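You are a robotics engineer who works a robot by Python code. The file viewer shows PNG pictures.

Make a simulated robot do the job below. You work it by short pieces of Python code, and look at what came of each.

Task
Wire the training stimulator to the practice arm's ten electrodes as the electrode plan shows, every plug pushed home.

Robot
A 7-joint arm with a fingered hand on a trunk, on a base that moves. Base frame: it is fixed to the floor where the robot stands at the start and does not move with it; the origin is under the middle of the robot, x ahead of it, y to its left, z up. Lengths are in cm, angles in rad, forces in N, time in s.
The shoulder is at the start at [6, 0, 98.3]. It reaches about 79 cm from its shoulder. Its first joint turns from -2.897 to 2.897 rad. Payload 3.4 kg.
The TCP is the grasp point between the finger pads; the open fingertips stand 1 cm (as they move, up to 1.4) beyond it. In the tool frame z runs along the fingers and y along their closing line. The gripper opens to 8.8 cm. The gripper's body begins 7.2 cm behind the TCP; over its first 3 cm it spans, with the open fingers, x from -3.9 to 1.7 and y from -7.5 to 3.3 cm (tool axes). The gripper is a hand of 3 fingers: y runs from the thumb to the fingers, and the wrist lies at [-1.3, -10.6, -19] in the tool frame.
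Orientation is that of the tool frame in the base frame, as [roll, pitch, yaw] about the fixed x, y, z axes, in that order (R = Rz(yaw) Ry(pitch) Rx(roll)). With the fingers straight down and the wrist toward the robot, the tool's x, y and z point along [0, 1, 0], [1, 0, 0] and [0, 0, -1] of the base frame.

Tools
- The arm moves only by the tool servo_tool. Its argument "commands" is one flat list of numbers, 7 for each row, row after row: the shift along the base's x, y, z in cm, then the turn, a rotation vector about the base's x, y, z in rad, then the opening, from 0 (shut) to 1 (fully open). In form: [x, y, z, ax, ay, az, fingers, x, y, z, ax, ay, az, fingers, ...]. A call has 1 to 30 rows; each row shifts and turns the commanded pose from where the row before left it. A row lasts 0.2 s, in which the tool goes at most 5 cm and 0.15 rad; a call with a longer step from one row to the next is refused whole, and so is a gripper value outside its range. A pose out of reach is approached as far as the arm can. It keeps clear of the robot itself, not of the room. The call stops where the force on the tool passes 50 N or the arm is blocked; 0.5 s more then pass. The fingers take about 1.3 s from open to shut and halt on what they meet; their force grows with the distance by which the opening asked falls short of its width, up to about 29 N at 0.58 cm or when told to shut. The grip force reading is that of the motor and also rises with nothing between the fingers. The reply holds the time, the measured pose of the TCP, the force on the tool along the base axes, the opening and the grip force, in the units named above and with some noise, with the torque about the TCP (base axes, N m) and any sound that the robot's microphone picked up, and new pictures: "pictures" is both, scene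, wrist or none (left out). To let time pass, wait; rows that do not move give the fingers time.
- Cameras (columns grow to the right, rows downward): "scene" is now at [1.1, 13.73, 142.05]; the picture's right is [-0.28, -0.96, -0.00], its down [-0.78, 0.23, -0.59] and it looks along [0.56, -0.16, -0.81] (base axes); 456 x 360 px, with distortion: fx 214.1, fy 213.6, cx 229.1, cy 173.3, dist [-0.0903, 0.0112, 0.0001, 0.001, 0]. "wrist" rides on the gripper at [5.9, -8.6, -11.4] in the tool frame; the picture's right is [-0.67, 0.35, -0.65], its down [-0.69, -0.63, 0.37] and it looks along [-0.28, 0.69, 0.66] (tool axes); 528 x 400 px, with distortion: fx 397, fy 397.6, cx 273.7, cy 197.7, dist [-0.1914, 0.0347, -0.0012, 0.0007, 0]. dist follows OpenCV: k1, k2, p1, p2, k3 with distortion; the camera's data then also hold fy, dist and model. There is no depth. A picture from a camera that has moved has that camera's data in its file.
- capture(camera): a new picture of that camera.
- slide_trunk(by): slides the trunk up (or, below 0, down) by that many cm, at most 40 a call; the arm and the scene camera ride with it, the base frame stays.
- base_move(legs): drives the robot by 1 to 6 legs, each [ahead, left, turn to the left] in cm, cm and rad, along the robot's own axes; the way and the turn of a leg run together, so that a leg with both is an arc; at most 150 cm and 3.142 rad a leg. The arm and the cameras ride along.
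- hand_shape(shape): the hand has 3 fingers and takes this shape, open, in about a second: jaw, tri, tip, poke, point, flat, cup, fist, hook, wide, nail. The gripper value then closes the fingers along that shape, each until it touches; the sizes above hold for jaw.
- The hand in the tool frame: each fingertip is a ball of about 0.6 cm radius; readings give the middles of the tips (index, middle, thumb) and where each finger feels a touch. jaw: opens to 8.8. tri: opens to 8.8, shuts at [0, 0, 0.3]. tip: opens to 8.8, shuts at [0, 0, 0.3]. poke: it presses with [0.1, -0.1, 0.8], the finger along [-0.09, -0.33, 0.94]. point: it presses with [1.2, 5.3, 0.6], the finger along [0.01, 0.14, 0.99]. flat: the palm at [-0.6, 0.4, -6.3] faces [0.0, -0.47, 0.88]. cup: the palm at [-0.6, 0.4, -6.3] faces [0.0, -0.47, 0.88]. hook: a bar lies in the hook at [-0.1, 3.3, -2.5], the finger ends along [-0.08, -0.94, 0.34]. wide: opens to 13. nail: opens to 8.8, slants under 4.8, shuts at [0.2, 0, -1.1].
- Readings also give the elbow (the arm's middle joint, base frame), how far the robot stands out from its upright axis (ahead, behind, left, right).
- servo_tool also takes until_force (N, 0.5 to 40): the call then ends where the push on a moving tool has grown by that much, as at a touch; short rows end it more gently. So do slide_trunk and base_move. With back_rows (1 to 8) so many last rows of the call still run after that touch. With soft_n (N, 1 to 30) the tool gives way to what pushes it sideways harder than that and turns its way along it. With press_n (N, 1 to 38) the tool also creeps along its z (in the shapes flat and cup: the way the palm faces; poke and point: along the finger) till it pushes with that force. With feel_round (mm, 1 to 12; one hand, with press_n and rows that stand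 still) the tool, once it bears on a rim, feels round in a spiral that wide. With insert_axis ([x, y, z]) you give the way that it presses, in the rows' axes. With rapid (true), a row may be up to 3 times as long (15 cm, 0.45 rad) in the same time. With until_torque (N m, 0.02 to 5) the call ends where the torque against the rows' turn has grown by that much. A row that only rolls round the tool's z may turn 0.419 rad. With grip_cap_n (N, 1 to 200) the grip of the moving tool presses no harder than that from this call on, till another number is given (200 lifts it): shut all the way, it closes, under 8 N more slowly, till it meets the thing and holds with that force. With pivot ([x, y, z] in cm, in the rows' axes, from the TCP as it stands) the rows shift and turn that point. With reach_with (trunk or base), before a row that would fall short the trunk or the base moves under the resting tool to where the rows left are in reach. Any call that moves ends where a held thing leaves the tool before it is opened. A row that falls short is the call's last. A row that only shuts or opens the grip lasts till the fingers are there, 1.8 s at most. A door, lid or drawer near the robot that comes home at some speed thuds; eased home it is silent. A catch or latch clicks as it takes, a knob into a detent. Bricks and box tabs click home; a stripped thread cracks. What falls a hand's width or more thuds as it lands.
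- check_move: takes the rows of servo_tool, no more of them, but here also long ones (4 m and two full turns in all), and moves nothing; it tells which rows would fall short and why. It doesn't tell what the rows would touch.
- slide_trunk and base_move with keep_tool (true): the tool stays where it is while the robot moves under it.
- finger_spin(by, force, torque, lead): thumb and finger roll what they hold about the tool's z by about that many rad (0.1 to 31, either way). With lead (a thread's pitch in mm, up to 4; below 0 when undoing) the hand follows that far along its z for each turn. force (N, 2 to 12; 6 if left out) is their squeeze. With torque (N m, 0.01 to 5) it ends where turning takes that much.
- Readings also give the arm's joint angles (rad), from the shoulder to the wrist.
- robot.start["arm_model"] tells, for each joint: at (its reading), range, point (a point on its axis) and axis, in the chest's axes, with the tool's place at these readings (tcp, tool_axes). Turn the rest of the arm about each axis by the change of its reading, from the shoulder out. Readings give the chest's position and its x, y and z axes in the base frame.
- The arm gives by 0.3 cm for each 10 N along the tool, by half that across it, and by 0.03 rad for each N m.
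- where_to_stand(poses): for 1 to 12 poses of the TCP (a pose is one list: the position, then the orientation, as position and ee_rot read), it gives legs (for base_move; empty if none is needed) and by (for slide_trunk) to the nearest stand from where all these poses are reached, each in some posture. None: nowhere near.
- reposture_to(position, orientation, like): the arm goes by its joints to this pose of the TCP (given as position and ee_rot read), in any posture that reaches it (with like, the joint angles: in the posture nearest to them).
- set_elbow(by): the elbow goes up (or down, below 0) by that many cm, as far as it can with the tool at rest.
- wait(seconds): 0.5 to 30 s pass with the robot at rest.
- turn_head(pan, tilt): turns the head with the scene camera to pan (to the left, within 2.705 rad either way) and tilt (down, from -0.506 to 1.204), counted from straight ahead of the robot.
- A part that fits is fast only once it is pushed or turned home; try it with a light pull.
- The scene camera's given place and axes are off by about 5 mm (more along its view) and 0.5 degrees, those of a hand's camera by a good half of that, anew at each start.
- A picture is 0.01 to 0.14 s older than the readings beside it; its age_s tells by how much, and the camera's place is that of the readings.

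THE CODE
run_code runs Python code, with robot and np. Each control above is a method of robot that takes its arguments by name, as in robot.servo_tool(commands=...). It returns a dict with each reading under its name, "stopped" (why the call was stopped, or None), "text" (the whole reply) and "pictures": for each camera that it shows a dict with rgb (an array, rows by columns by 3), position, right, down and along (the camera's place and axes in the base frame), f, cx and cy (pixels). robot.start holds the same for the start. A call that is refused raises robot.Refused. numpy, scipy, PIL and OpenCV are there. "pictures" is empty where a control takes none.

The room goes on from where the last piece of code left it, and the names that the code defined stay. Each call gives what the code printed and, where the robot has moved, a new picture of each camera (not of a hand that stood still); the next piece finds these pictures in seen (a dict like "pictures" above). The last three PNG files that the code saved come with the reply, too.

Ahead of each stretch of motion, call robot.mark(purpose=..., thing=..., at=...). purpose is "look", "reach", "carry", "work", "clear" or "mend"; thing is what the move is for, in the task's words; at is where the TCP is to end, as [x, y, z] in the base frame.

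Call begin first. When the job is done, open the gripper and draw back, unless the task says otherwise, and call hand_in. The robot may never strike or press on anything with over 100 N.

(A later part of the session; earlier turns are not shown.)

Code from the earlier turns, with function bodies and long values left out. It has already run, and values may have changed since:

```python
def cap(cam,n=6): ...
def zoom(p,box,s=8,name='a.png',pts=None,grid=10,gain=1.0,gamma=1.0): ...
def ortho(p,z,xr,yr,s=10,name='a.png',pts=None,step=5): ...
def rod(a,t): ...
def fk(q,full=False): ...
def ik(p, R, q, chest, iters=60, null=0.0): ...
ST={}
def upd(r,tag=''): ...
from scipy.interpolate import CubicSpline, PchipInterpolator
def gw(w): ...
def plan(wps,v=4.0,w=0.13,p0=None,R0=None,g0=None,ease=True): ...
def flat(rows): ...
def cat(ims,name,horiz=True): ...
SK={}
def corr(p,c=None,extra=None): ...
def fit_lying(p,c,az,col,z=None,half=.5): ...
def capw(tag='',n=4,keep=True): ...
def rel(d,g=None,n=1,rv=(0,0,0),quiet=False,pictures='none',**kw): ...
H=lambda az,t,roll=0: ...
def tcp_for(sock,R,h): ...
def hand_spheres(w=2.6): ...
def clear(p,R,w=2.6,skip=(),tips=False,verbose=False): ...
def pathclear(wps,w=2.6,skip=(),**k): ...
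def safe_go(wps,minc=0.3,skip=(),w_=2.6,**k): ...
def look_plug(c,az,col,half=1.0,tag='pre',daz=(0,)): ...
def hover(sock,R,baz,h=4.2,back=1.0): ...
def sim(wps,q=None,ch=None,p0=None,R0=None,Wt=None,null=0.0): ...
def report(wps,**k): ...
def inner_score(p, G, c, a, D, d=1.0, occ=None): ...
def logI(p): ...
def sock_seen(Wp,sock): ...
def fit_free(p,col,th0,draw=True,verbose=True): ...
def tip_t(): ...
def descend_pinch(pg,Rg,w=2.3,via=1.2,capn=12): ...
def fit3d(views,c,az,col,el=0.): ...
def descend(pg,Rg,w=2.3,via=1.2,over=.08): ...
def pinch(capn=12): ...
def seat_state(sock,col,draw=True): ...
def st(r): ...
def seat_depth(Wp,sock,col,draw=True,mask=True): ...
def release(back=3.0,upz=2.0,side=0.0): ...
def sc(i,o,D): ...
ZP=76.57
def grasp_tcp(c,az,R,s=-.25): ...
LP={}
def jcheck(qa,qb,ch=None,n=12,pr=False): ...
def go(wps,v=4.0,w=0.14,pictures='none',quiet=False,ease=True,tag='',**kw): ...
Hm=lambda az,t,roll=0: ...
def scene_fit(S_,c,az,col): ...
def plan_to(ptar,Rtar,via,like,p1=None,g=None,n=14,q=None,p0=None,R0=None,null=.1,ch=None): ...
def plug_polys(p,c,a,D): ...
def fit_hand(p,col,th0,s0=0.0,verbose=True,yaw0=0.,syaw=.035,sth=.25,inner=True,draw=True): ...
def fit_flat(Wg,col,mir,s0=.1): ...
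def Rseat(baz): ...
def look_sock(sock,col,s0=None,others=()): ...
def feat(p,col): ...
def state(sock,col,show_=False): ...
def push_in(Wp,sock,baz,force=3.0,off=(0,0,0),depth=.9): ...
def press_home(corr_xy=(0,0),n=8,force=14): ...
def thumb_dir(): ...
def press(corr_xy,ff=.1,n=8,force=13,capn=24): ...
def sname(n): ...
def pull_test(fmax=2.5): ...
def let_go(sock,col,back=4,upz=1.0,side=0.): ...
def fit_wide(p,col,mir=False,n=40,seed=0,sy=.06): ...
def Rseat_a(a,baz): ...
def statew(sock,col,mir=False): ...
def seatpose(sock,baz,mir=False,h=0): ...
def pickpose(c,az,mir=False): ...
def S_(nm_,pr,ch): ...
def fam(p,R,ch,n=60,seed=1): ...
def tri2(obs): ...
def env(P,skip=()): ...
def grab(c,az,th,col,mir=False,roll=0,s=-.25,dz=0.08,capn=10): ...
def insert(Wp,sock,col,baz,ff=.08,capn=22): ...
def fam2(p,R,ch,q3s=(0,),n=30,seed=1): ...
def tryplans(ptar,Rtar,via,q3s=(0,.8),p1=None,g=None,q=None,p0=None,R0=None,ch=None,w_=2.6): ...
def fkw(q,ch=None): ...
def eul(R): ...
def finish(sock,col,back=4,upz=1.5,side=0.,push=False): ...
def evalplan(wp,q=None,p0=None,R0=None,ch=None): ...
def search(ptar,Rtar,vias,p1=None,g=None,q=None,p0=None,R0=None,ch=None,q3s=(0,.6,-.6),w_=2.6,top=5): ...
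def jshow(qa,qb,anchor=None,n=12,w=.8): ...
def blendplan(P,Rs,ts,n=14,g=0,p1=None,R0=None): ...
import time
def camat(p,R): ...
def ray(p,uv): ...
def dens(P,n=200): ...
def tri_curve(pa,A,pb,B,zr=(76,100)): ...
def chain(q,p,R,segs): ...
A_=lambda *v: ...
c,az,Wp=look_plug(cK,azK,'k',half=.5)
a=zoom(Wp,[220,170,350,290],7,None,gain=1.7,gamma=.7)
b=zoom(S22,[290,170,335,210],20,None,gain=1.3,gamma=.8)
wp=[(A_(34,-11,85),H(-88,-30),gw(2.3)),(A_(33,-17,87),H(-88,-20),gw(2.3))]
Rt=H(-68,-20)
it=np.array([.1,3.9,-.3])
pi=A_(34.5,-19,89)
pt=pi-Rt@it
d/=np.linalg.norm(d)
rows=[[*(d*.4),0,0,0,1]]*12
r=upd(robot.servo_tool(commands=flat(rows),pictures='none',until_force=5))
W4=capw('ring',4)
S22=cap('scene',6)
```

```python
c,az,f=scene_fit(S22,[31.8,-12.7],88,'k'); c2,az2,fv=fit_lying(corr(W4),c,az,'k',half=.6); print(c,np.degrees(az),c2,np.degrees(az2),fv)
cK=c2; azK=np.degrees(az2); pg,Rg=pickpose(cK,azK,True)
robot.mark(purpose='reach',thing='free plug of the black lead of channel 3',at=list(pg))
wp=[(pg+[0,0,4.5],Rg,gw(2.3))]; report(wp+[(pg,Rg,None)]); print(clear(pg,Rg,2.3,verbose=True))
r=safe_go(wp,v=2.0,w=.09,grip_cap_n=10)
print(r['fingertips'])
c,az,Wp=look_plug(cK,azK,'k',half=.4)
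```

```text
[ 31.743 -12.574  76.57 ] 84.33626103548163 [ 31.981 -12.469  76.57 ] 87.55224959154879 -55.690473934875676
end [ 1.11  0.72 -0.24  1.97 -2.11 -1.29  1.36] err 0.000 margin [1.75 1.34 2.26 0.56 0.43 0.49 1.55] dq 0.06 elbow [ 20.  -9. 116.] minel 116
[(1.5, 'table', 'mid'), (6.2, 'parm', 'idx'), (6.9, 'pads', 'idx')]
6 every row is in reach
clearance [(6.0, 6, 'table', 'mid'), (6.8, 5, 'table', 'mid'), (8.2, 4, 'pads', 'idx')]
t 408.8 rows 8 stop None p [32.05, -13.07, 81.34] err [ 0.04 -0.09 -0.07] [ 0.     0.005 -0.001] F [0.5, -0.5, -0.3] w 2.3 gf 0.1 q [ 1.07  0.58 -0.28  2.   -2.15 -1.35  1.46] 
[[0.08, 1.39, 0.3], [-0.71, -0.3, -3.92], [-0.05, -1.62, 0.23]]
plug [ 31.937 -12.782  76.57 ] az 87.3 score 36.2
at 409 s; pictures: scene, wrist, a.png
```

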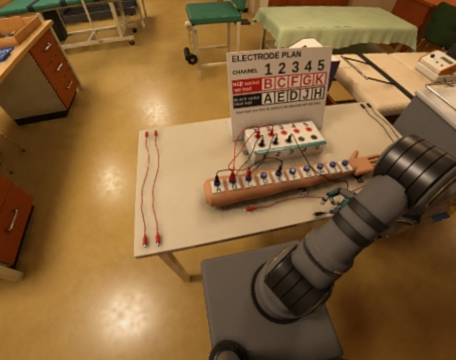

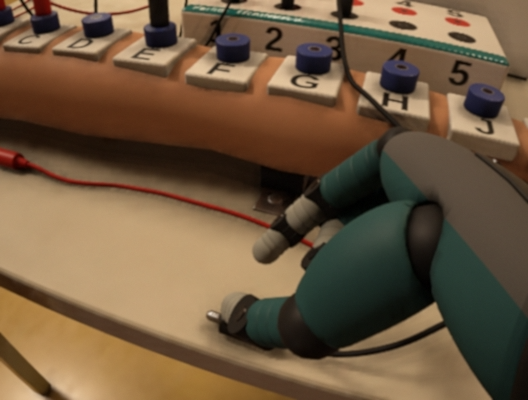

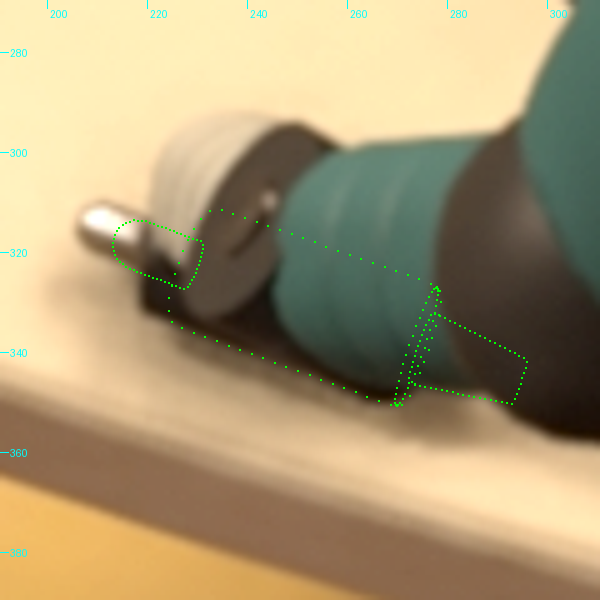

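```python
def lift_check(col,h=3.0,capn=11,mir=False):
    r=upd(robot.servo_tool(commands=flat([[0,0,.5,0,0,0,0],[0,0,(h-.5)*.55,0,0,0,0],[0,0,(h-.5)*.45,0,0,0,0]]),pictures='none',grip_cap_n=capn))
    print('lifted gf',r['grasp_force'],'w',r['grip_width'],r['fingertips'],r.get('touch'),r['stopped'])
    return r
Rg,pg=grab(A_(31.96,-12.47,ZP),87.4,42,'k',mir=True,capn=9,s=-.15)
r=lift_check('k')
baz=-166; Ri=Rseat(baz); ph=tcp_for('D',Ri,2.2)+[-1.2,0,0]
o2=search(ph,Ri,[[[36,-8,91],[42,-2,104],[44,8,104],[43,5,96]],[[37,-8,92],[44,0,105],[45,8,103],[44,5,96]]],g=0,w_=.8,top=4)
```

```text
down err [0.069 0.11  0.068] F [-0.9, 0.2, -0.7] None False
pinch w 0.93 gf 8.8 F [-2.0, 1.1, -0.9] [[0.14, 0.62, 0.37], [-0.66, -0.25, -4.48], [-0.02, -1.39, 0.21]] [[0.1, 0.22, 0.28], None, [-0.08, -1.24, 0.39]]
in hand: s 0.08 n 0.14 y 0.01 th 138.2 yaw -4.2 score 44.0 c [ 0.026 -0.384  0.453] tip [ 1.54  -0.532  1.806]
lifted gf 11.2 w 0.92 [[0.26, 0.71, 0.26], [-0.76, -0.3, -4.94], [-0.03, -1.32, 0.19]] [[0.11, 0.48, 0.29], None, [0.08, -0.88, 0.16]] None
0 via 1 rows 19 err 0.000 m 0.25 dq 0.12 [ 0.76  0.12  0.03  2.32 -2.07 -1.32 -0.31] (2.9, 19, 'plugs', 'thb')
1 via 1 rows 19 err 0.000 m 0.25 dq 0.13 [ 0.73  0.12 -0.01  2.32 -2.07 -1.32 -0.31] (2.9, 19, 'plugs', 'thb')
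2 via 1 rows 19 err 0.000 m 0.25 dq 0.14 [ 0.69  0.12 -0.04  2.32 -2.06 -1.33 -0.31] (2.9, 19, 'plugs', 'thb')
3 via 0 rows 19 err 0.000 m 0.24 dq 0.13 [ 0.71  0.12 -0.02  2.32 -2.07 -1.32 -0.31] (2.9, 19, 'plugs', 'thb')
at 414 s; pictures: scene, wrist, b.png
```

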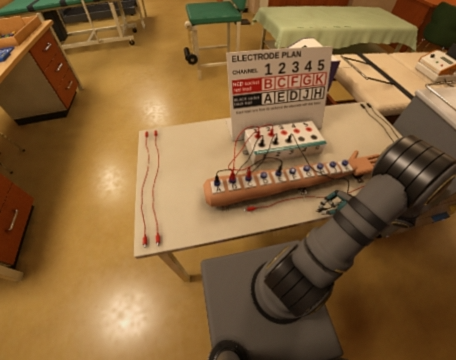

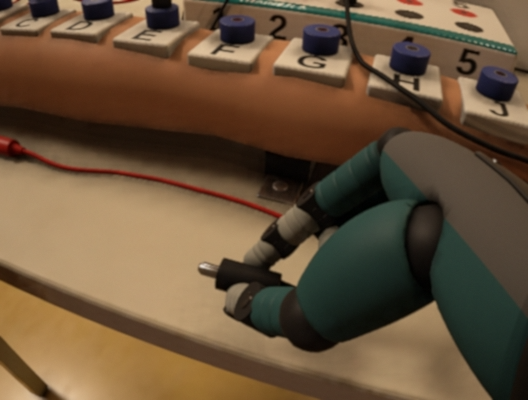

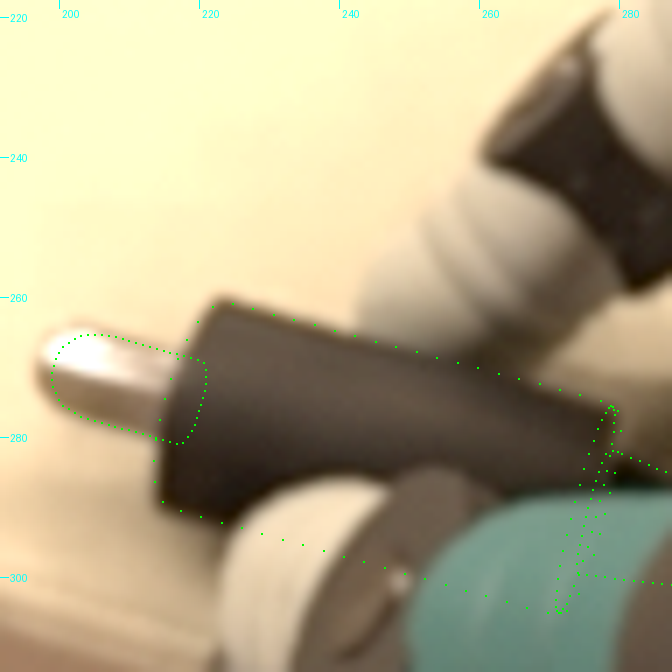

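```python
o2=search(ph,Ri,[[[37,-10,93],[42,0,107],[44,10,106],[43.5,5,96]]],g=0,w_=.8,top=2)
robot.mark(purpose='carry',thing='black lead of channel 3 to electrode D',at=list(ph))
r=safe_go(o2[0]['wp'],w_=.8,v=3.2,w=.11); print(r['fingertips'],r.get('touch'))
Wp=look_sock('D','k')
S23=cap('scene',6); zoom(S23,[190,100,350,240],7,'b.png')
```

```text
0 via 0 rows 19 err 0.000 m 0.25 dq 0.13 [ 0.74  0.12  0.01  2.32 -2.07 -1.32 -0.31] (2.9, 19, 'plugs', 'thb')
1 via 0 rows 19 err 0.000 m 0.25 dq 0.13 [ 0.71  0.12 -0.02  2.32 -2.07 -1.32 -0.31] (2.9, 19, 'plugs', 'thb')
19 every row is in reach
clearance [(2.9, 19, 'plugs', 'thb'), (3.3, 18, 'plugs', 'idx'), (5.2, 17, 'plugs', 'idx')]
t 419.8 rows 22 stop None p [43.9, 4.24, 89.78] err [-0.03 -0.01 -0.13] [0.006 0.005 0.004] F [-0.5, 0.1, 0.0] w 0.85 gf 11.5 q [ 0.75  0.13  0.02  2.31 -2.08 -1.33 -0.3 ] 
[[0.26, 0.71, 0.26], [-0.73, -0.19, -5.06], [0.07, -1.17, 0.13]] [[0.19, 0.45, 0.27], None, [0.19, -0.86, 0.15]]
in hand: s 0.10 n 0.33 y 0.02 th 143.1 yaw -4.5 score 53.1 c [ 0.044 -0.215  0.517] tip [ 1.666 -0.374  1.736]
D [-0.027 -0.041  0.   ]
axis [-0.085 -0.019 -0.996]
at 420 s; pictures: scene, wrist, a.png, b.png
```

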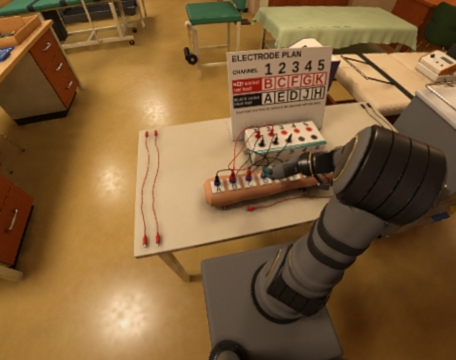

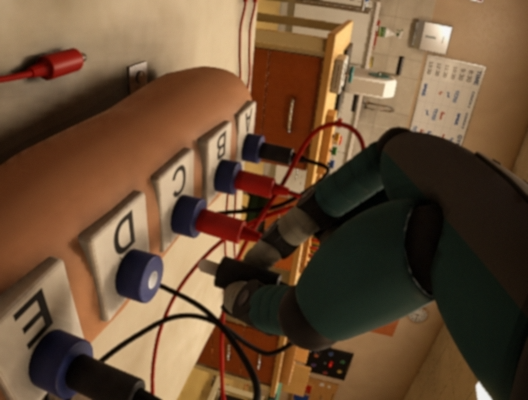

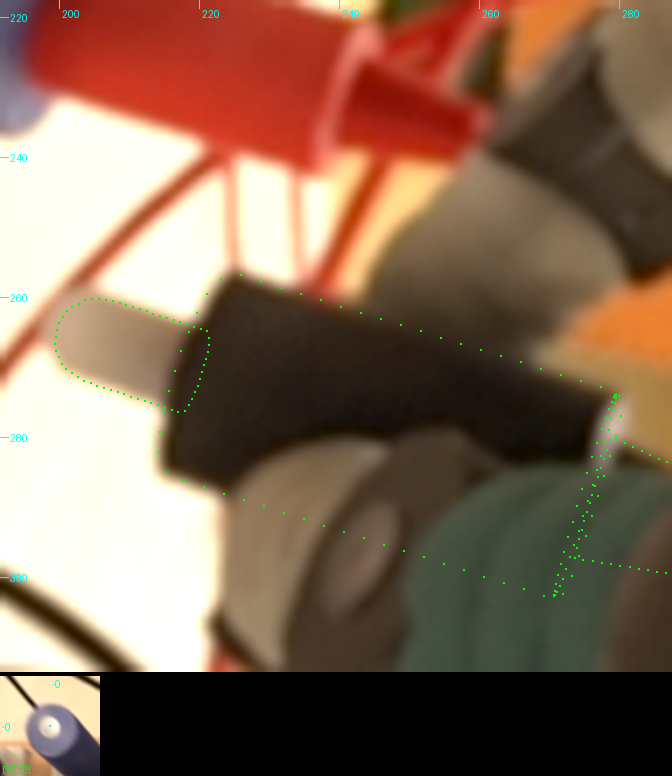

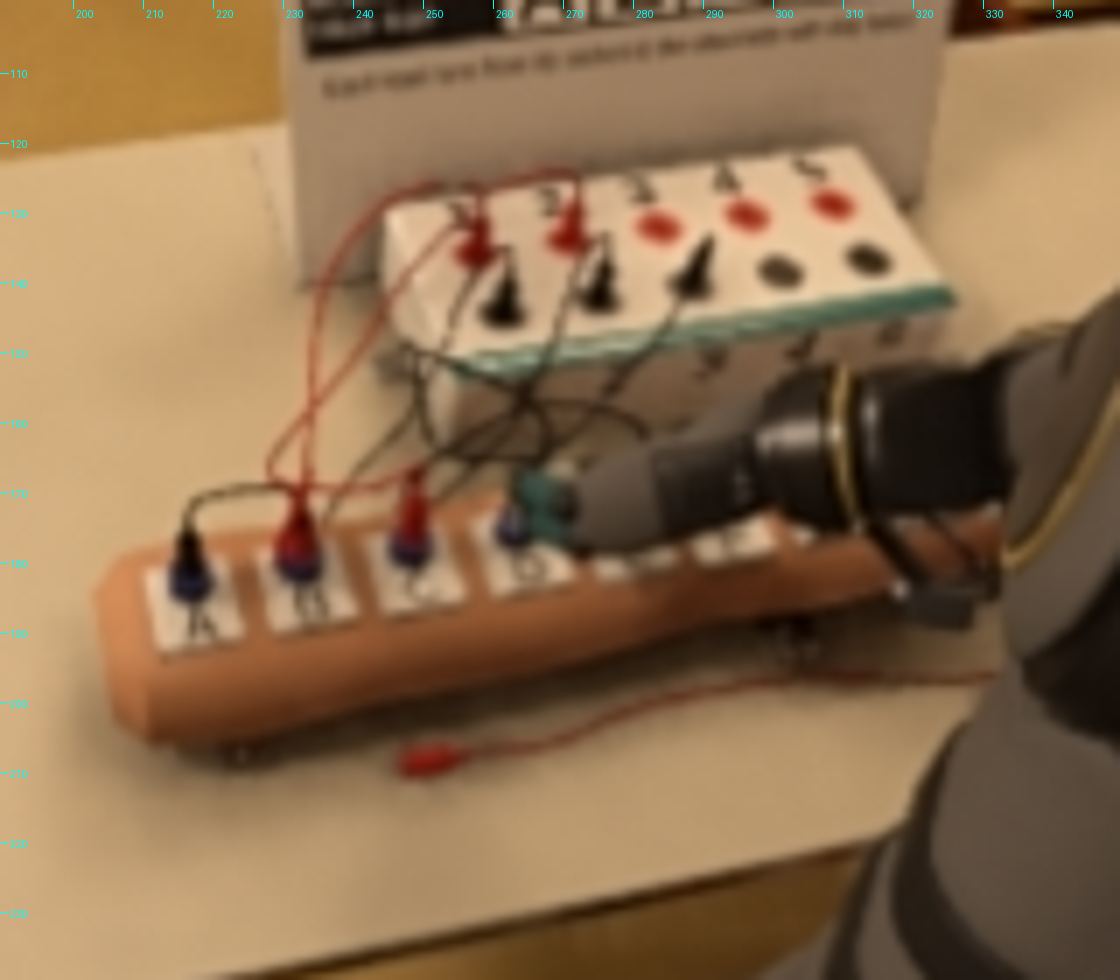

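```python
ok,s=insert(Wp,'D','k',baz,ff=.15,capn=20); print(ok)
```

```text
touch: stopped in row 10: 
  pin [ 0.33 -0.06 -0.  ] rear [-0.03 -0.12] s 0.03 th 137 yaw -5 dTCP [ 0.18 -0.02 -0.14] F [-1.0, 0.2, 3.2] gf 11.4 thumb x -0.04 
NOT IN MOUTH
False
at 423 s; pictures: scene, wrist, a.png
```

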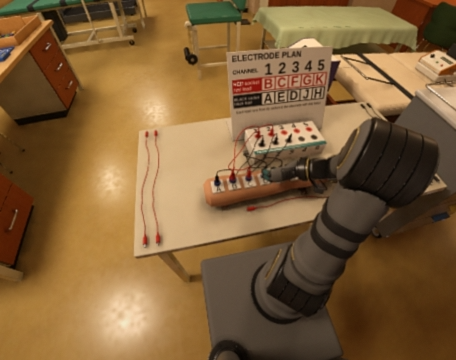

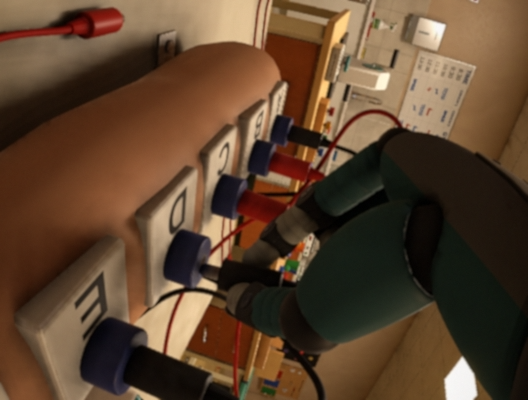

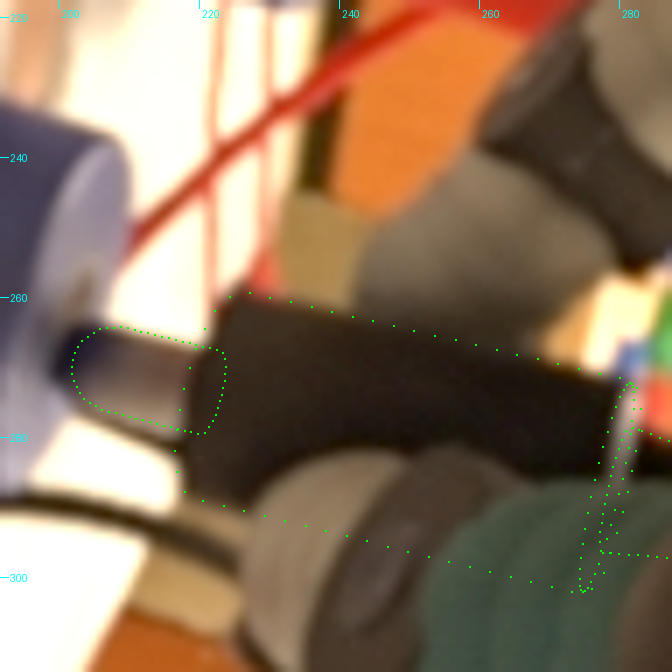

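```python
def retry(sock,col,dxy,ff=.15,capn=20,go_on=True):
    r=upd(robot.servo_tool(commands=flat([[dxy[0]*.4,dxy[1]*.4,.35,0,0,0,0],[dxy[0]*.6,dxy[1]*.6,0,0,0,0,0]]),pictures='none'))
    r=upd(robot.servo_tool(commands=flat([[0,0,-.15,0,0,0,0]]*7),pictures='none',until_force=3)); print(r['stopped'],r.get('heard'))
    snapped=bool(r.get('heard')); s=state(sock,col); s['im'].save('a.png')
    if not snapped and go_on:
        if s['pin'][2]>-.1 or np.linalg.norm(s['pin'][:2])>.3: print('NOT IN MOUTH'); return False,s
        e=-.65*s['c'][:2]; print('corr',e.round(2))
        r=press(e,ff,capn=capn); snapped=bool(r.get('heard')); s=state(sock,col); s['im'].save('a.png')
    return snapped,s
ok,s=retry('D','k',[-.24,.06]); print(ok)
```

```text
stopped in row 5: the force on the tool changed by as much as was asked; the commanded pose now lies on the row's line, as far along as the tool got None
  pin [-0.11 -0.15 -0.15] rear [-0.21 -0.17] s 0.01 th 141 yaw -5 dTCP [-0.01  0.01 -0.16] F [0.4, -0.3, -0.1] gf 10.8 thumb x 0.17 
corr [0.11 0.1 ]
press: no stop snap
  pin [ 0.14  0.05 -0.89] rear [-0.04  0.03] s 0.04 th 140 yaw -5 dTCP [ 0.04  0.03 -1.05] F [-0.6, 0.8, 10.0] gf 20.0 thumb x -0.04 snap
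True
at 427 s; pictures: scene, wrist, a.png
```

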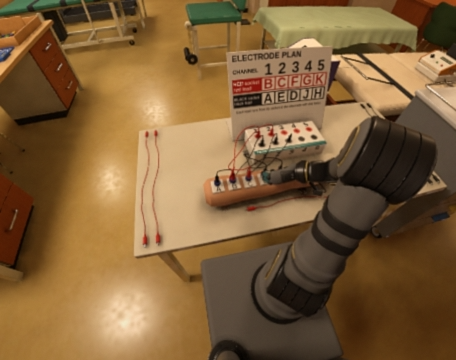

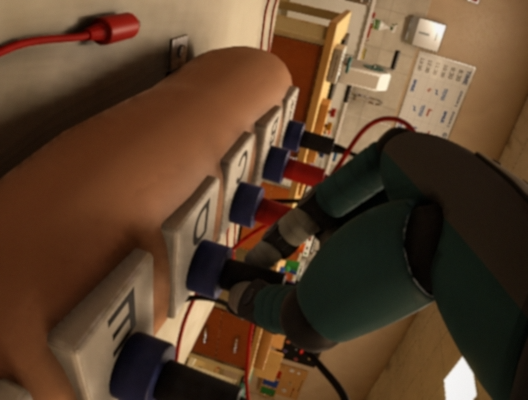

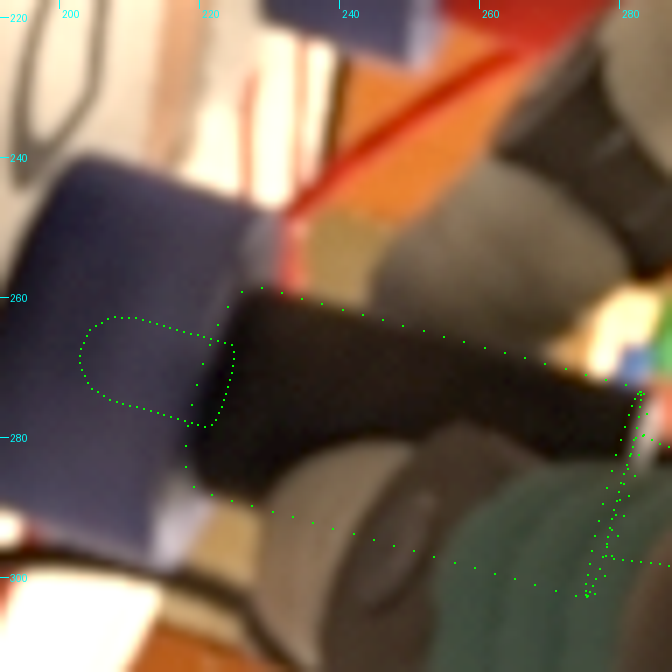

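```python
report([(ST['p']-ST['R'][:,2]*4+[0,0,1.5],None,None)])
W=finish('D','k',back=3.6,upz=1.5)
S24=cap('scene',8); ortho(corr(S24),ZP,(25,95),(-30,55),11,'b.png',step=5)
print(ST['p'],ST['q'],ST['ch'])
```

```text
end [ 0.81  0.1  -0.04  2.37 -2.07 -1.4  -0.44] err 0.000 margin [2.05 1.57 2.53 0.2  0.79 0.61 2.51] dq 0.06 elbow [ 16.   5. 124.] minel 123
pull [-2.0] dTCP [ 0.01 -0.01 -0.79] 
D gap -0.08 score 44.6
released [42.33, 3.18, 90.72] [-0.3, -0.7, -0.1] None None
D gap 0.08 score 95.7
[42.356  3.178 90.683] [ 0.796  0.105 -0.035  2.356 -2.065 -1.395 -0.421] [ 5.94   9.39  98.59   0.002]
at 430 s; pictures: scene, wrist, a.png, b.png
```

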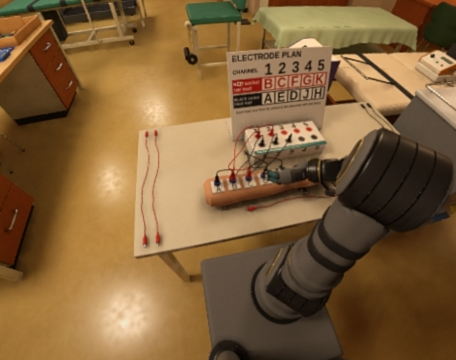

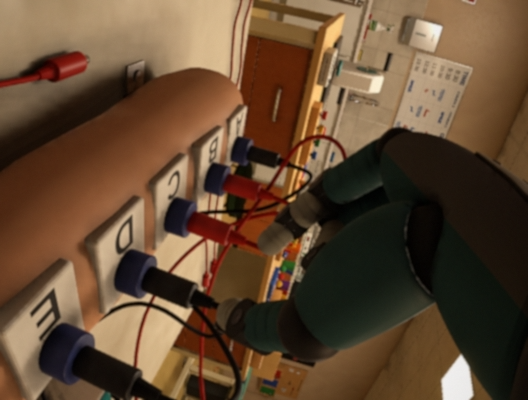

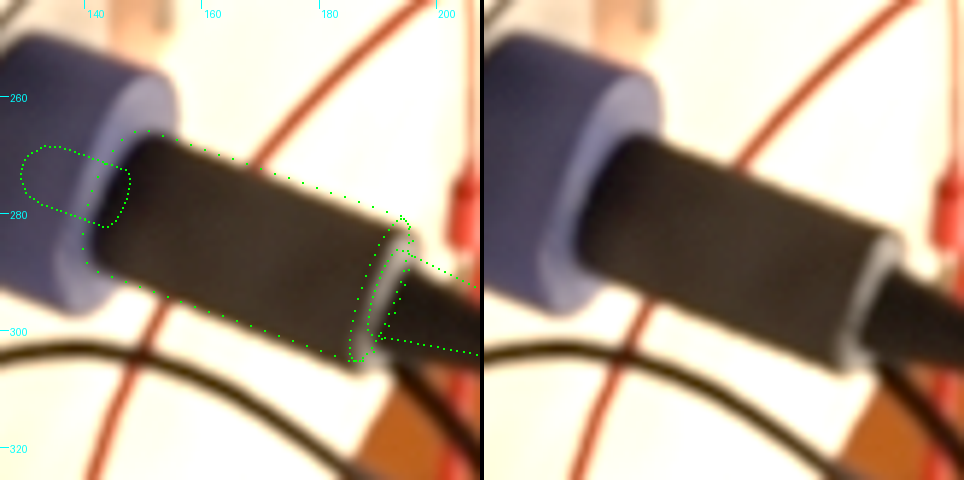

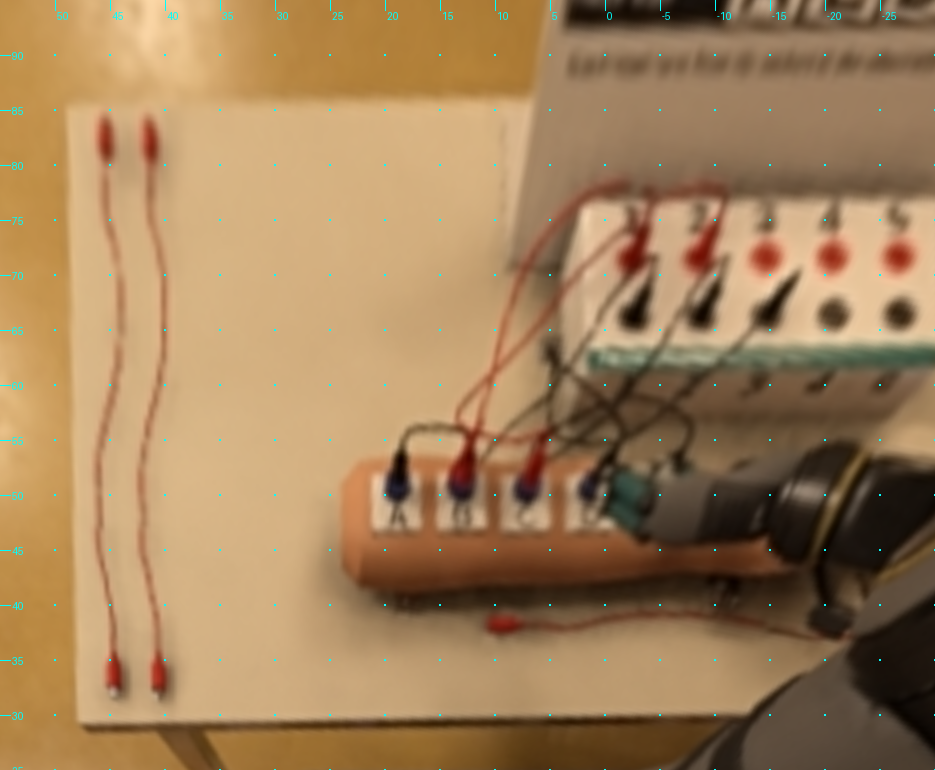

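```python
cK,azK=LP['R2n']; c,az,f=scene_fit(S24,cK,azK,'r'); print(c,np.degrees(az),cK,azK)
pg,Rg=pickpose(cK,azK)
o=search(pg+[0,0,5],Rg,[[[40,14,99],[35,33,95]],[[42,14,101],[38,34,96]]],p1=ST['p']+[-1,-.3,4],g=gw(2.3),top=6)
for b in (-90,-97): p_,R_=seatpose('r3',b,h=-.9); print(b,clear(p_,R_,2.6,verbose=True),fam(p_,R_,ST['ch']))
ph,Ri=seatpose('r3',-95,h=3.8); ph=ph+[0,-.7,0]
seen_=[]
for e in o[:8]:
    if any(np.abs(e['q']-s_).max()<.6 for s_ in seen_): continue
    seen_.append(e['q']); print('from',e['q'].round(2)); qg=sim([(pg,Rg,0)],q=e['q'],p0=pg+[0,0,5],R0=Rg)[0][-1]
    o2=search(ph,Ri,[[[31,37,91],[46,15,105],[61,-8,102],[65,-13,94]],[[31,37,91],[50,18,105],[63,-6,102],[65,-13,94]]],p1=pg+[0,0,3],g=0,q=qg,p0=pg,R0=Rg,w_=.8,top=3)
```

```text
[33.492 40.552 76.57 ] 185.3215596889844 [33.566 40.631 76.57 ] 182.1244077021729
0 via 1 rows 25 err 0.037 m 0.00 dq 0.11 [-1.24  1.02 -0.53  1.13 -2.86 -1.91 -1.08] (3.9, 1, 'plugs', 'thb')
1 via 1 rows 25 err 0.039 m 0.00 dq 0.11 [-1.24  1.02 -0.53  1.13 -2.86 -1.91 -1.08] (3.9, 1, 'plugs', 'thb')
2 via 0 rows 25 err 0.051 m 0.00 dq 0.13 [-1.24  1.02 -0.53  1.13 -2.86 -1.91 -1.08] (3.8, 1, 'plugs', 'thb')
3 via 0 rows 25 err 0.054 m 0.00 dq 0.13 [-1.24  1.02 -0.53  1.13 -2.86 -1.91 -1.08] (3.8, 1, 'plugs', 'thb')
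4 via 1 rows 30 err 1.635 m 0.00 dq 0.15 [ 1.6  -1.47  1.09  1.16 -2.15 -2.01  3.  ] (3.8, 1, 'plugs', 'thb')
5 via 1 rows 30 err 1.636 m 0.00 dq 0.14 [ 1.61 -1.47  1.09  1.15 -2.15 -2.01  3.  ] (3.8, 1, 'plugs', 'thb')
-90 [(0.6, 'box', 'thb'), (1.6, 'plugs', 'thb'), (5.4, 'board', 'idx')] [[0.71, 1.51, 0.0, 0.28, 1.12, 1.45, -0.57], [0.71, 1.51, -0.01, 0.29, -2.01, -1.45, 2.57]]
-97 [(0.6, 'box', 'thb'), (1.3, 'plugs', 'thb'), (5.7, 'board', 'idx')] [[0.72, 1.22, -0.0, 0.82, -1.94, -1.25, 2.38], [0.72, 1.22, 0.01, 0.82, 1.2, 1.25, -0.76]]
from [-1.24  1.02 -0.53  1.13 -2.86 -1.91 -1.08]
0 via 0 rows 41 err 0.113 m 0.00 dq 0.40 [ 0.59  1.22 -0.36  0.7  -1.66 -1.44  2.47] (3.0, 41, 'plugs', 'thb')
1 via 1 rows 51 err 0.061 m 0.00 dq 0.10 [-2.04 -1.47 -1.79  0.7  -0.25  1.16 -0.27] (3.0, 51, 'plugs', 'thb')
2 via 0 rows 41 err 0.151 m 0.00 dq 0.29 [ 0.75  1.2   0.07  0.7  -2.05 -1.32  2.51] (3.0, 41, 'plugs', 'thb')
from [ 1.6  -1.47  1.09  1.16 -2.15 -2.01  3.  ]
0 via 0 rows 37 err 1.698 m 0.00 dq 0.11 [ 0.78  1.2   0.14  0.7  -2.12 -1.3   2.52] (3.0, 37, 'plugs', 'thb')
1 via 0 rows 36 err 1.698 m 0.00 dq 0.11 [ 0.81  1.21  0.23  0.7  -2.2  -1.28  2.53] (3.0, 36, 'plugs', 'thb')
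2 via 0 rows 35 err 1.698 m 0.00 dq 0.11 [ 0.85  1.22  0.35  0.7  -2.32 -1.25  2.56] (3.0, 35, 'plugs', 'thb')
from [-0.43  1.21  1.02  1.13  2.46 -2.01 -0.4 ]
0 via 0 rows 47 err 0.031 m 0.00 dq 0.18 [ 0.44  1.84 -2.28  0.7   0.29 -1.78  2.88] (-4.6, 31, 'pads', 'wrist')
1 via 1 rows 47 err 0.030 m 0.00 dq 0.21 [ 0.4   1.79 -2.12  0.7   0.12 -1.79  2.83] (-4.7, 30, 'pads', 'wrist')
2 via 1 rows 46 err 0.046 m 0.00 dq 0.09 [ 0.39  1.77 -2.06  0.7   0.06 -1.8   2.81] (-5.7, 29, 'pads', 'wrist')
at 430 s; pictures: none, as the robot has not moved
```

```python
for like in fam2(pg+[0,0,5.5],Rg,ST['ch'],(0,-.4)):
    print(like.round(2)); jshow(ST['q'],like,w=2.6)
    if like[5]>0:
        qg=sim([(pg,Rg,0)],q=like,p0=pg+[0,0,5.5],R0=Rg)[0][-1]
        o2=search(ph,Ri,[[[31,37,91],[46,15,105],[61,-8,102],[65,-13,94]],[[31,37,91],[50,18,105],[63,-6,102],[65,-13,94]]],p1=pg+[0,0,3],g=0,q=qg,p0=pg,R0=Rg,w_=.8,top=3)
```

```text
[-1.01  0.95 -0.12  1.13  0.03  1.9   2.24]
   [[42, 3, 91], [49, 1, 89], [55, 0, 88], [60, -1, 87], [64, 1, 87], [66, 3, 86], [66, 7, 85], [65, 13, 83], [62, 19, 82], [57, 25, 81], [51, 31, 80], [43, 37, 81], [34, 41, 83]]
   clr [2.4, 0.2, 3.4, -0.0, -0.7, 2.1, 3.3, 6.8, 6.4, 5.0, 4.4, 5.0, 7.1]
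0 via 1 rows 26 err 0.000 m 0.08 dq 0.18 [-2.14 -1.31 -2.33  0.7  -2.78 -1.17  2.68] (3.0, 26, 'plugs', 'thb')
1 via 1 rows 26 err 0.000 m 0.00 dq 0.18 [-2.12 -1.33 -2.26  0.7  -2.86 -1.17  2.7 ] (3.0, 26, 'plugs', 'thb')
2 via 1 rows 26 err 0.000 m 0.00 dq 0.19 [-2.12 -1.33 -2.26  0.7  -2.86 -1.17  2.7 ] (3.0, 26, 'plugs', 'thb')
[-0.71  0.98  0.41  1.13  2.86 -1.92 -0.68]
   [[42, 3, 91], [51, 5, 97], [58, 7, 103], [63, 7, 110], [66, 7, 114], [68, 6, 116], [69, 6, 115], [68, 6, 110], [66, 9, 103], [62, 15, 96], [55, 23, 88], [45, 32, 84], [34, 41, 83]]
   clr [2.4, 5.0, 3.6, 7.2, 7.3, 8.2, 8.7, 8.9, 9.0, 9.0, 6.7, 4.5, 7.1]
[-1.24  1.01 -0.54  1.13 -2.86 -1.92 -1.08]
   [[42, 3, 91], [44, 6, 90], [45, 9, 90], [45, 12, 89], [45, 15, 88], [45, 18, 87], [45, 21, 86], [44, 25, 85], [43, 28, 85], [41, 31, 84], [39, 34, 83], [37, 37, 83], [34, 41, 83]]
   clr [2.4, -0.3, 0.5, -0.3, 0.5, 0.5, -0.6, -0.6, 0.8, 3.9, 6.3, 7.2, 7.1]
[-1.16  0.98 -0.38  1.13  0.18  1.91  2.13]
   [[42, 3, 91], [49, 0, 89], [55, -1, 88], [60, -2, 87], [63, -1, 86], [65, 1, 85], [66, 5, 84], [65, 10, 83], [62, 16, 82], [57, 23, 81], [51, 30, 80], [43, 36, 81], [34, 41, 83]]
   clr [2.4, 0.3, 3.4, -0.7, -0.4, 0.5, 1.0, 4.7, 6.3, 5.1, 3.5, 5.3, 7.1]
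0 via 1 rows 26 err 0.000 m 0.11 dq 0.16 [-2.16 -1.3  -2.38  0.7  -2.73 -1.18  2.67] (3.0, 26, 'plugs', 'thb')
1 via 1 rows 26 err 0.000 m 0.07 dq 0.27 [-2.19 -1.27 -2.49  0.7  -2.61 -1.2   2.63] (3.0, 26, 'plugs', 'thb')
2 via 0 rows 25 err 0.057 m 0.00 dq 0.22 [-2.04 -1.47 -1.79  0.7  -0.25  1.16 -0.27] (3.0, 25, 'plugs', 'thb')
[-1.24  1.01 -0.54  1.13 -2.86 -1.92 -1.08]
   [[42, 3, 91], [44, 6, 90], [45, 9, 90], [45, 12, 89], [45, 15, 88], [45, 18, 87], [45, 21, 86], [44, 25, 85], [43, 28, 85], [41, 31, 84], [39, 34, 83], [37, 37, 83], [34, 41, 83]]
   clr [2.4, -0.3, 0.5, -0.3, 0.5, 0.5, -0.6, -0.6, 0.8, 3.9, 6.3, 7.2, 7.1]
at 430 s; pictures: none, as the robot has not moved
```

```python
def jpath2(qs,P,n=14,ch=None,g=None):
    ch=ST['ch'] if ch is None else np.array(ch,float); P=np.array(P,float); s=np.r_[0,np.cumsum(np.linalg.norm(np.diff(P,axis=0),axis=1))]; f=PchipInterpolator(s/s[-1],P)
    qa,qm,qb=qs; Qf=lambda t:(1-t)**2*qa+2*t*(1-t)*qm+t*t*qb
    return [(f(t),rod([0,0,1],ch[3])@fk(Qf(t))[1],g) for t in np.linspace(0,1,n+1)[1:]]
def rsearch(ptar,Rtar,via,jit,likes,p1=None,g=None,q=None,p0=None,R0=None,ch=None,w_=2.6,T=25,same=True,seed=0,top=3,minclr=2.0):
    q=ST['q'] if q is None else q; R0=ST['R'] if R0 is None else R0; p0=ST['p'] if p0 is None else p0; ch=ST['ch'] if ch is None else np.array(ch,float)
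    rs=np.random.RandomState(seed); out=[]; t0=time.time(); pre=[]; qa=q
    if p1 is not None: qa=sim([(p1,R0,0)],q=q,p0=p0,R0=R0,ch=ch)[0][-1]; pre=[(np.array(p1,float),R0,g if g==0 else None)]
    L=[ik(ptar,Rtar,np.array(l,float),ch,60,0.)[0] for l in likes]; best=None
    while time.time()-t0<T:
        if best is not None and rs.rand()<.6: qb=best['qb']; dm=best['dm']+rs.randn(7)*.15; v=np.clip(best['v']+rs.uniform(-1,1,np.shape(via))*jit*.3,np.array(via)-jit,np.array(via)+jit)
        else: qb=L[rs.randint(len(L))]; dm=rs.randn(7)*np.array([.2,.2,.3,.2,.6,.5,.5])*rs.rand(); v=np.array(via,float)+rs.uniform(-1,1,np.shape(via))*jit
        wp=jpath2((qa,(qa+qb)/2+dm,qb),[p0 if p1 is None else p1]+list(v)+[ptar],g=g,ch=ch); wp[-1]=(ptar,Rtar,g); wp=pre+wp
        e=evalplan(wp,q,p0,R0,ch)
        e['sc']=e['n']*.03+e['dq']*2.5+e['err']*20+3*max(0,.3-e['m'])+.25*abs(e['q'][2])+(1 if e['q'][1]<0 else 0)+2*max(0,.1-e['Q'][:,1].min())+(2 if same and np.abs(e['q']-qb)[4:].max()>1.5 else 0)
        if best is None or e['sc']<best['sc']+.1:
            e['clr']=pathclear(wp,w_,p0=p0,R0=R0)[0]; e['sc']+=max(0,minclr-e['clr'][0]); e.update(wp=wp,qb=qb,dm=dm,v=v); out.append(e)
            if best is None or e['sc']<best['sc']: best=e
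    out.sort(key=lambda e:e['sc'])
    for e in out[:top]: print('rows',e['n'],'err %.3f m %.2f dq %.2f minq2 %.2f'%(e['err'],e['m'],e['dq'],e['Q'][:,1].min()),e['q'].round(2),e['clr'],e['v'].round().tolist())
    return out
ch=np.array([8.4,9.4,98.6,0]); p0=ST['p']-ST['R'][:,2]*0+(ch[:3]-ST['ch'][:3])
print(fam(pg+[0,0,5],Rg,ch),fam(ph,Ri,ch))
o=rsearch(pg+[0,0,5],Rg,[[44,14,101],[39,33,96]],np.array([7,4,3]),[[-1.05,.85,-.1,1.3,0,1.8,2.2]],p1=ST['p']+[-1,-.3,4],g=gw(2.3),T=30)
```

```text
[[-1.03, 0.89, -0.07, 1.23, 0.03, 1.84, 2.3], [-0.69, 0.95, 0.48, 1.24, 2.86, -1.87, -0.6], [-1.3, 0.96, -0.51, 1.24, -2.86, -1.87, -1.04]] [[0.75, 1.08, -0.0, 0.93, 1.17, 1.32, -0.75], [0.76, 1.08, 0.01, 0.93, -1.98, -1.32, 2.39]]
rows 32 err 0.000 m 0.06 dq 0.16 minq2 -0.52 [-0.61  1.04  0.61  1.13 -0.4   1.94  2.55] (3.9, 1, 'plugs', 'thb') [[51.0, 11.0, 100.0], [44.0, 34.0, 95.0]]
rows 32 err 0.000 m 0.00 dq 0.15 minq2 -0.54 [-0.63  1.03  0.56  1.13 -0.37  1.94  2.53] (3.9, 1, 'plugs', 'thb') [[51.0, 10.0, 99.0], [41.0, 35.0, 94.0]]
rows 32 err 0.000 m 0.00 dq 0.14 minq2 -0.51 [-0.48  1.14  0.87  1.13 -0.58  2.    2.67] (3.9, 1, 'plugs', 'thb') [[51.0, 11.0, 100.0], [43.0, 36.0, 94.0]]
at 430 s; pictures: none, as the robot has not moved
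```

```python
like=ik(pg+[0,0,5.5],Rg,np.array([-1.01,.95,-.12,1.13,.03,1.9,2.24]),ST['ch'],60,0.)[0]
qg=sim([(pg+[0,0,3],Rg,0)],q=like,p0=pg+[0,0,5.5],R0=Rg)[0][-1]
o2=rsearch(ph,Ri,[[32,36,90],[50,18,103],[62,-5,102],[65,-12.5,94]],np.array([[2,3,2],[7,6,2],[4,4,2],[1,1,1]]),[[.72,1.15,0,.8,1.2,1.3,-.76]],g=0,q=qg,p0=pg+[0,0,3],R0=Rg,w_=.8,T=35)
for zs,he in ((99,11),(101,14)):
    ps=A_(41,3,zs); qs=sim([(ps,ST['R'],0)])[0][-1]; l2,e_=ik(pg+[0,0,he],Rg,like,ST['ch'],60,0.); print(qs.round(2),l2.round(2),e_); jshow(qs,l2,w=2.6)
```

```text
rows 24 err 0.000 m 0.21 dq 0.11 minq2 0.12 [ 0.7   1.2  -0.06  0.7   1.21  1.36 -0.65] (3.0, 24, 'plugs', 'thb') [[32.0, 35.0, 91.0], [55.0, 14.0, 102.0], [58.0, -8.0, 101.0], [64.0, -12.0, 93.0]]
rows 25 err 0.000 m 0.21 dq 0.11 minq2 0.10 [ 0.71  1.2  -0.04  0.7   1.19  1.35 -0.65] (3.0, 25, 'plugs', 'thb') [[32.0, 35.0, 91.0], [54.0, 15.0, 102.0], [58.0, -9.0, 101.0], [64.0, -12.0, 93.0]]
rows 25 err 0.000 m 0.21 dq 0.11 minq2 0.15 [ 0.71  1.2  -0.03  0.7   1.19  1.35 -0.65] (3.0, 25, 'plugs', 'thb') [[32.0, 34.0, 91.0], [54.0, 15.0, 102.0], [58.0, -7.0, 101.0], [64.0, -12.0, 93.0]]
[ 0.81 -0.14 -0.05  2.3  -2.12 -1.57 -0.17] [-1.01  0.86 -0.12  1.1   0.02  2.01  2.24] 0.011438094402908312
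   [[41, 3, 99], [49, 1, 99], [56, 0, 99], [61, 0, 100], [66, 1, 99], [69, 3, 98], [70, 7, 96], [68, 13, 93], [65, 19, 91], [60, 25, 88], [52, 32, 87], [43, 37, 86], [34, 41, 88]]
   clr [8.8, 8.4, 9.0, 9.0, 9.0, 9.0, 7.5, 7.9, 9.0, 9.0, 7.6, 9.0, 9.0]
[ 0.81 -0.18 -0.05  2.26 -2.12 -1.6  -0.1 ] [-1.01  0.82 -0.12  1.05  0.01  2.01  2.24] 0.11228741869625047
   [[41, 3, 101], [49, 1, 101], [56, 0, 102], [62, 0, 103], [67, 1, 103], [70, 4, 102], [71, 8, 100], [70, 13, 97], [67, 20, 94], [61, 26, 91], [54, 33, 89], [45, 38, 89], [35, 42, 90]]
   clr [9.0, 9.0, 9.0, 9.0, 9.0, 9.0, 8.0, 8.3, 9.0, 9.0, 9.0, 9.0, 9.0]
at 430 s; pictures: none, as the robot has not moved
```

```python
res=[]
for sd in range(4):
    res+=rsearch(pg+[0,0,4.5],Rg,[[50,8,101],[44,32,95]],np.array([[9,8,3],[9,6,4]]),[[-1.05,.85,-.1,1.3,0,1.8,2.2]],p1=ST['p']+[-1,-.3,4],g=gw(2.3),T=25,seed=sd+1,top=1)[:1]
```

```text
rows 31 err 0.000 m 0.05 dq 0.10 minq2 -0.30 [-0.56  1.08  0.7   1.13 -0.47  1.95  2.59] (3.9, 1, 'plugs', 'thb') [[56.0, 4.0, 99.0], [49.0, 29.0, 97.0]]
rows 33 err 0.000 m 0.05 dq 0.15 minq2 -0.63 [-0.55  1.09  0.73  1.13 -0.49  1.96  2.61] (3.9, 1, 'plugs', 'thb') [[46.0, 13.0, 103.0], [53.0, 28.0, 93.0]]
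rows 32 err 0.000 m 0.03 dq 0.12 minq2 -0.39 [-0.59  1.07  0.65  1.13 -0.44  1.94  2.57] (2.0, 18, 'plugs', 'thb') [[52.0, 3.0, 99.0], [47.0, 26.0, 91.0]]
rows 34 err 0.000 m 0.12 dq 0.17 minq2 -0.08 [-0.81  0.97  0.22  1.13 -0.17  1.89  2.39] (3.8, 1, 'plugs', 'thb') [[59.0, 0.0, 99.0], [48.0, 31.0, 94.0]]
at 430 s; pictures: none, as the robot has not moved
```

```python
def lowpts(wp,w=2.6,box=((44,-12),(69,22)),**k):
    rows,pp,rr=plan(wp,**k); S,lab=hand_spheres(w); out=[]
    for i in range(len(pp)):
        P=pp[i]+S[:,:3]@rr[i].as_matrix().T; m=(P[:,0]>box[0][0])&(P[:,0]<box[1][0])&(P[:,1]>box[0][1])&(P[:,1]<box[1][1])
        if m.any(): z=np.where(m,P[:,2]-S[:,3],999); j=z.argmin(); out.append((i,int(z[j]),str(lab[j]),P[j,:2].round().astype(int).tolist()))
    return out
e=res[3]; print(lowpts(e['wp'])); print(e['Q'][::5].round(2))
```

```text
[(3, 94, 'thb', [45, 0]), (4, 95, 'thb', [49, -1]), (5, 95, 'thb', [51, -1]), (6, 96, 'thb', [53, -1]), (7, 96, 'thb', [55, -2]), (8, 96, 'thb', [57, -2]), (9, 97, 'thb', [57, -1]), (10, 97, 'thb', [58, -1]), (11, 97, 'thb', [58, -1]), (12, 97, 'thb', [57, 0]), (13, 97, 'thb', [57, 1]), (14, 96, 'thb', [56, 3]), (15, 96, 'thb', [56, 5]), (16, 96, 'thb', [55, 7]), (17, 96, 'thb', [54, 10]), (18, 96, 'thb', [54, 12]), (19, 96, 'idx', [56, 15]), (20, 95, 'idx', [55, 18]), (21, 95, 'idx', [54, 20]), (22, 97, 'mid', [53, 22]), (23, 100, 'palm', [53, 22])]
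[[ 0.8   0.03 -0.04  2.36 -2.09 -1.44 -0.36]
 [ 0.77 -0.04 -0.01  2.36 -1.83 -1.29 -0.26]
 [ 0.67 -0.04  0.09  2.34 -1.44 -0.95 -0.18]
 [ 0.58 -0.03  0.19  2.27 -1.1  -0.58 -0.09]
 [ 0.51 -0.06  0.27  2.22 -0.89 -0.24  0.08]
 [ 0.11 -0.08  0.03  2.15 -0.76  0.14  0.32]
 [ 0.02 -0.05  0.13  2.03 -0.57  0.49  0.52]
 [-0.07  0.04  0.22  1.88 -0.43  0.81  0.77]
 [-0.17  0.19  0.29  1.7  -0.3   1.1   1.05]
 [-0.27  0.37  0.32  1.52 -0.2   1.36  1.34]
 [-0.42  0.57  0.31  1.38 -0.16  1.58  1.67]
 [-0.61  0.77  0.28  1.26 -0.16  1.75  2.04]
 [-0.81  0.97  0.22  1.13 -0.17  1.89  2.39]]
at 430 s; pictures: none, as the robot has not moved
```

```python
robot.mark(purpose='reach',thing='plug of a red lead for channel 3',at=list(pg))
r=safe_go(e['wp'])
c,az,Wp=look_plug(cK,azK,'r',daz=(-5,0,5))
```

```text
34 every row is in reach
clearance [(3.8, 1, 'plugs', 'thb'), (4.7, 3, 'plugs', 'idx'), (5.2, 2, 'plugs', 'idx')]
t 436.8 rows 30 stop None p [33.87, 40.71, 81.35] err [-0.08  0.12 -0.16] [0.004 0.001 0.002] F [0.5, -0.1, -0.2] w 2.21 gf 0.0 q [-0.79  0.98  0.26  1.13 -0.19  1.88  2.4 ] 
plug [33.466 40.589 76.57 ] az 180.0 score 149.8
at 437 s; pictures: scene, wrist, a.png
```

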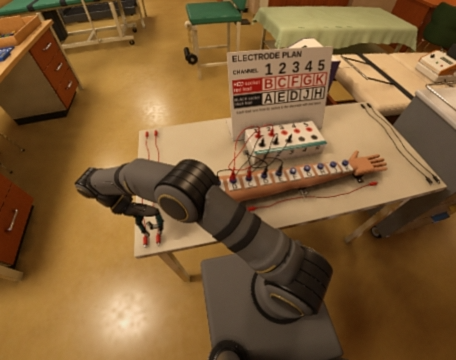

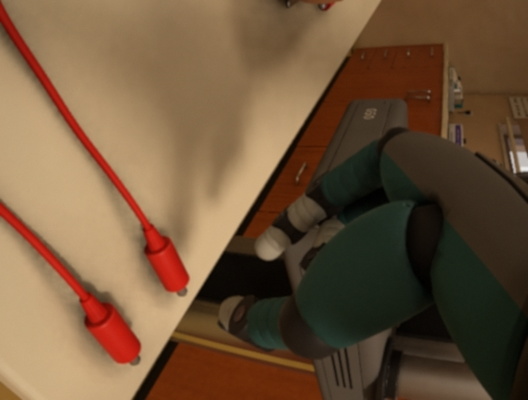

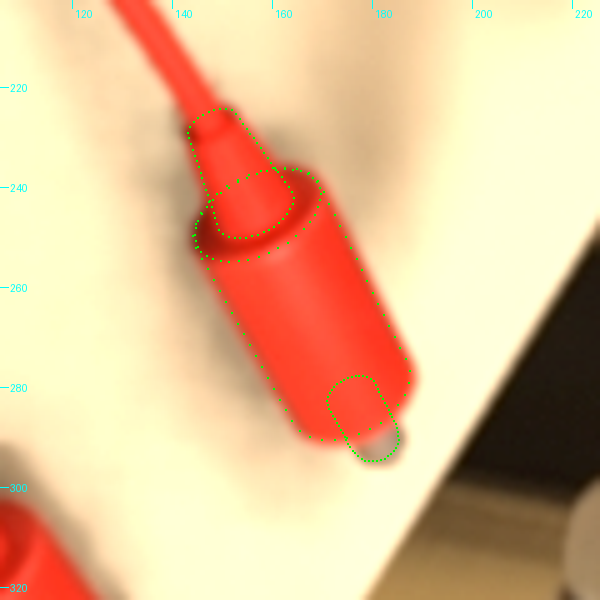

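```python
cc,aa,fv=fit_lying(corr(Wp),LP['R1n'][0],np.radians(181),'r',half=.5); print('R1n',cc,np.degrees(aa),fv); LP['R1n']=(cc,np.degrees(aa))
Rg,pg=grab(c,180.5,32,'r',capn=9)
r=lift_check('r',h=2.5,capn=10.5)
baz=-97; Ri=Rseat(baz); ph=hover('r3',Ri,baz,3.8,.7); print(clear(tcp_for('r3',Ri,-.9),Ri,2.6,verbose=True))
o2=rsearch(ph,Ri,[[31,36,90],[53,16,103],[60,-7,102],[65,-12.5,94]],np.array([[1,2,2],[5,5,1.5],[3,3,1.5],[1,1,1]]),[[.72,1.15,0,.8,1.2,1.3,-.76]],g=0,w_=.8,T=30)
print(lowpts(o2[0]['wp'],.8))
```

```text
R1n [33.598 44.64  76.57 ] 180.19763801351894 -159.01319384347426
down err [ 0.131 -0.032 -0.026] F [-0.4, -0.5, 1.4] [[0.23, 1.91, 1.03], None, [0.11, -2.12, 0.96]] False
pinch w 0.33 gf 6.2 F [0.2, -1.7, 5.2] [[0.0, 1.14, 0.44], [-0.79, -0.31, -4.03], [-0.05, -1.11, 0.28]] [[0.27, 1.19, 0.9], None, [-0.03, -0.63, 0.28]]
eased 0.62 4.3 [[-0.04, 0.91, 0.44], [-0.71, -0.36, -4.7], [0.0, -1.14, 0.24]] [[0.01, 0.64, 0.39], None, [-0.06, -0.72, 0.35]]
in hand: s 0.13 n 0.11 y -0.01 th 31.8 yaw -1.0 score 96.5 c [-0.076 -0.125  0.5  ] tip [-1.804 -0.161  1.573]
lifted gf 4.8 w 0.56 [[0.0, 0.98, 0.42], [-0.71, -0.36, -4.7], [0.0, -1.14, 0.24]] [[0.03, 0.66, 0.42], None, [0.07, -0.57, 0.24]] None
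[(0.8, 'box', 'thb'), (1.3, 'plugs', 'thb'), (5.6, 'pads', 'wrist')]
rows 24 err 0.000 m 0.22 dq 0.11 minq2 0.11 [ 0.85  1.18  0.27  0.79  0.97  1.24 -0.65] (2.8, 24, 'plugs', 'thb') [[31.0, 36.0, 91.0], [48.0, 21.0, 104.0], [61.0, -9.0, 102.0], [64.0, -13.0, 94.0]]
rows 25 err 0.000 m 0.22 dq 0.11 minq2 0.10 [ 0.81  1.17  0.19  0.8   1.04  1.26 -0.66] (2.8, 25, 'plugs', 'thb') [[31.0, 36.0, 90.0], [49.0, 21.0, 104.0], [60.0, -9.0, 102.0], [64.0, -14.0, 94.0]]
rows 24 err 0.000 m 0.22 dq 0.11 minq2 0.10 [ 0.85  1.18  0.29  0.79  0.95  1.23 -0.64] (2.8, 24, 'plugs', 'thb') [[31.0, 35.0, 91.0], [49.0, 21.0, 104.0], [61.0, -8.0, 102.0], [64.0, -13.0, 94.0]]
[(9, 102, 'mid', [44, 22]), (10, 102, 'idx', [48, 21]), (11, 102, 'idx', [48, 21]), (12, 102, 'idx', [50, 18]), (13, 102, 'idx', [52, 14]), (14, 102, 'idx', [54, 10]), (15, 102, 'idx', [55, 7]), (16, 102, 'idx', [57, 3]), (17, 101, 'idx', [58, -1]), (18, 101, 'idx', [59, -4]), (19, 100, 'idx', [61, -8]), (20, 99, 'idx', [63, -11]), (24, 87, 'thb', [65, -12])]
at 442 s; pictures: scene, wrist, b.png
```

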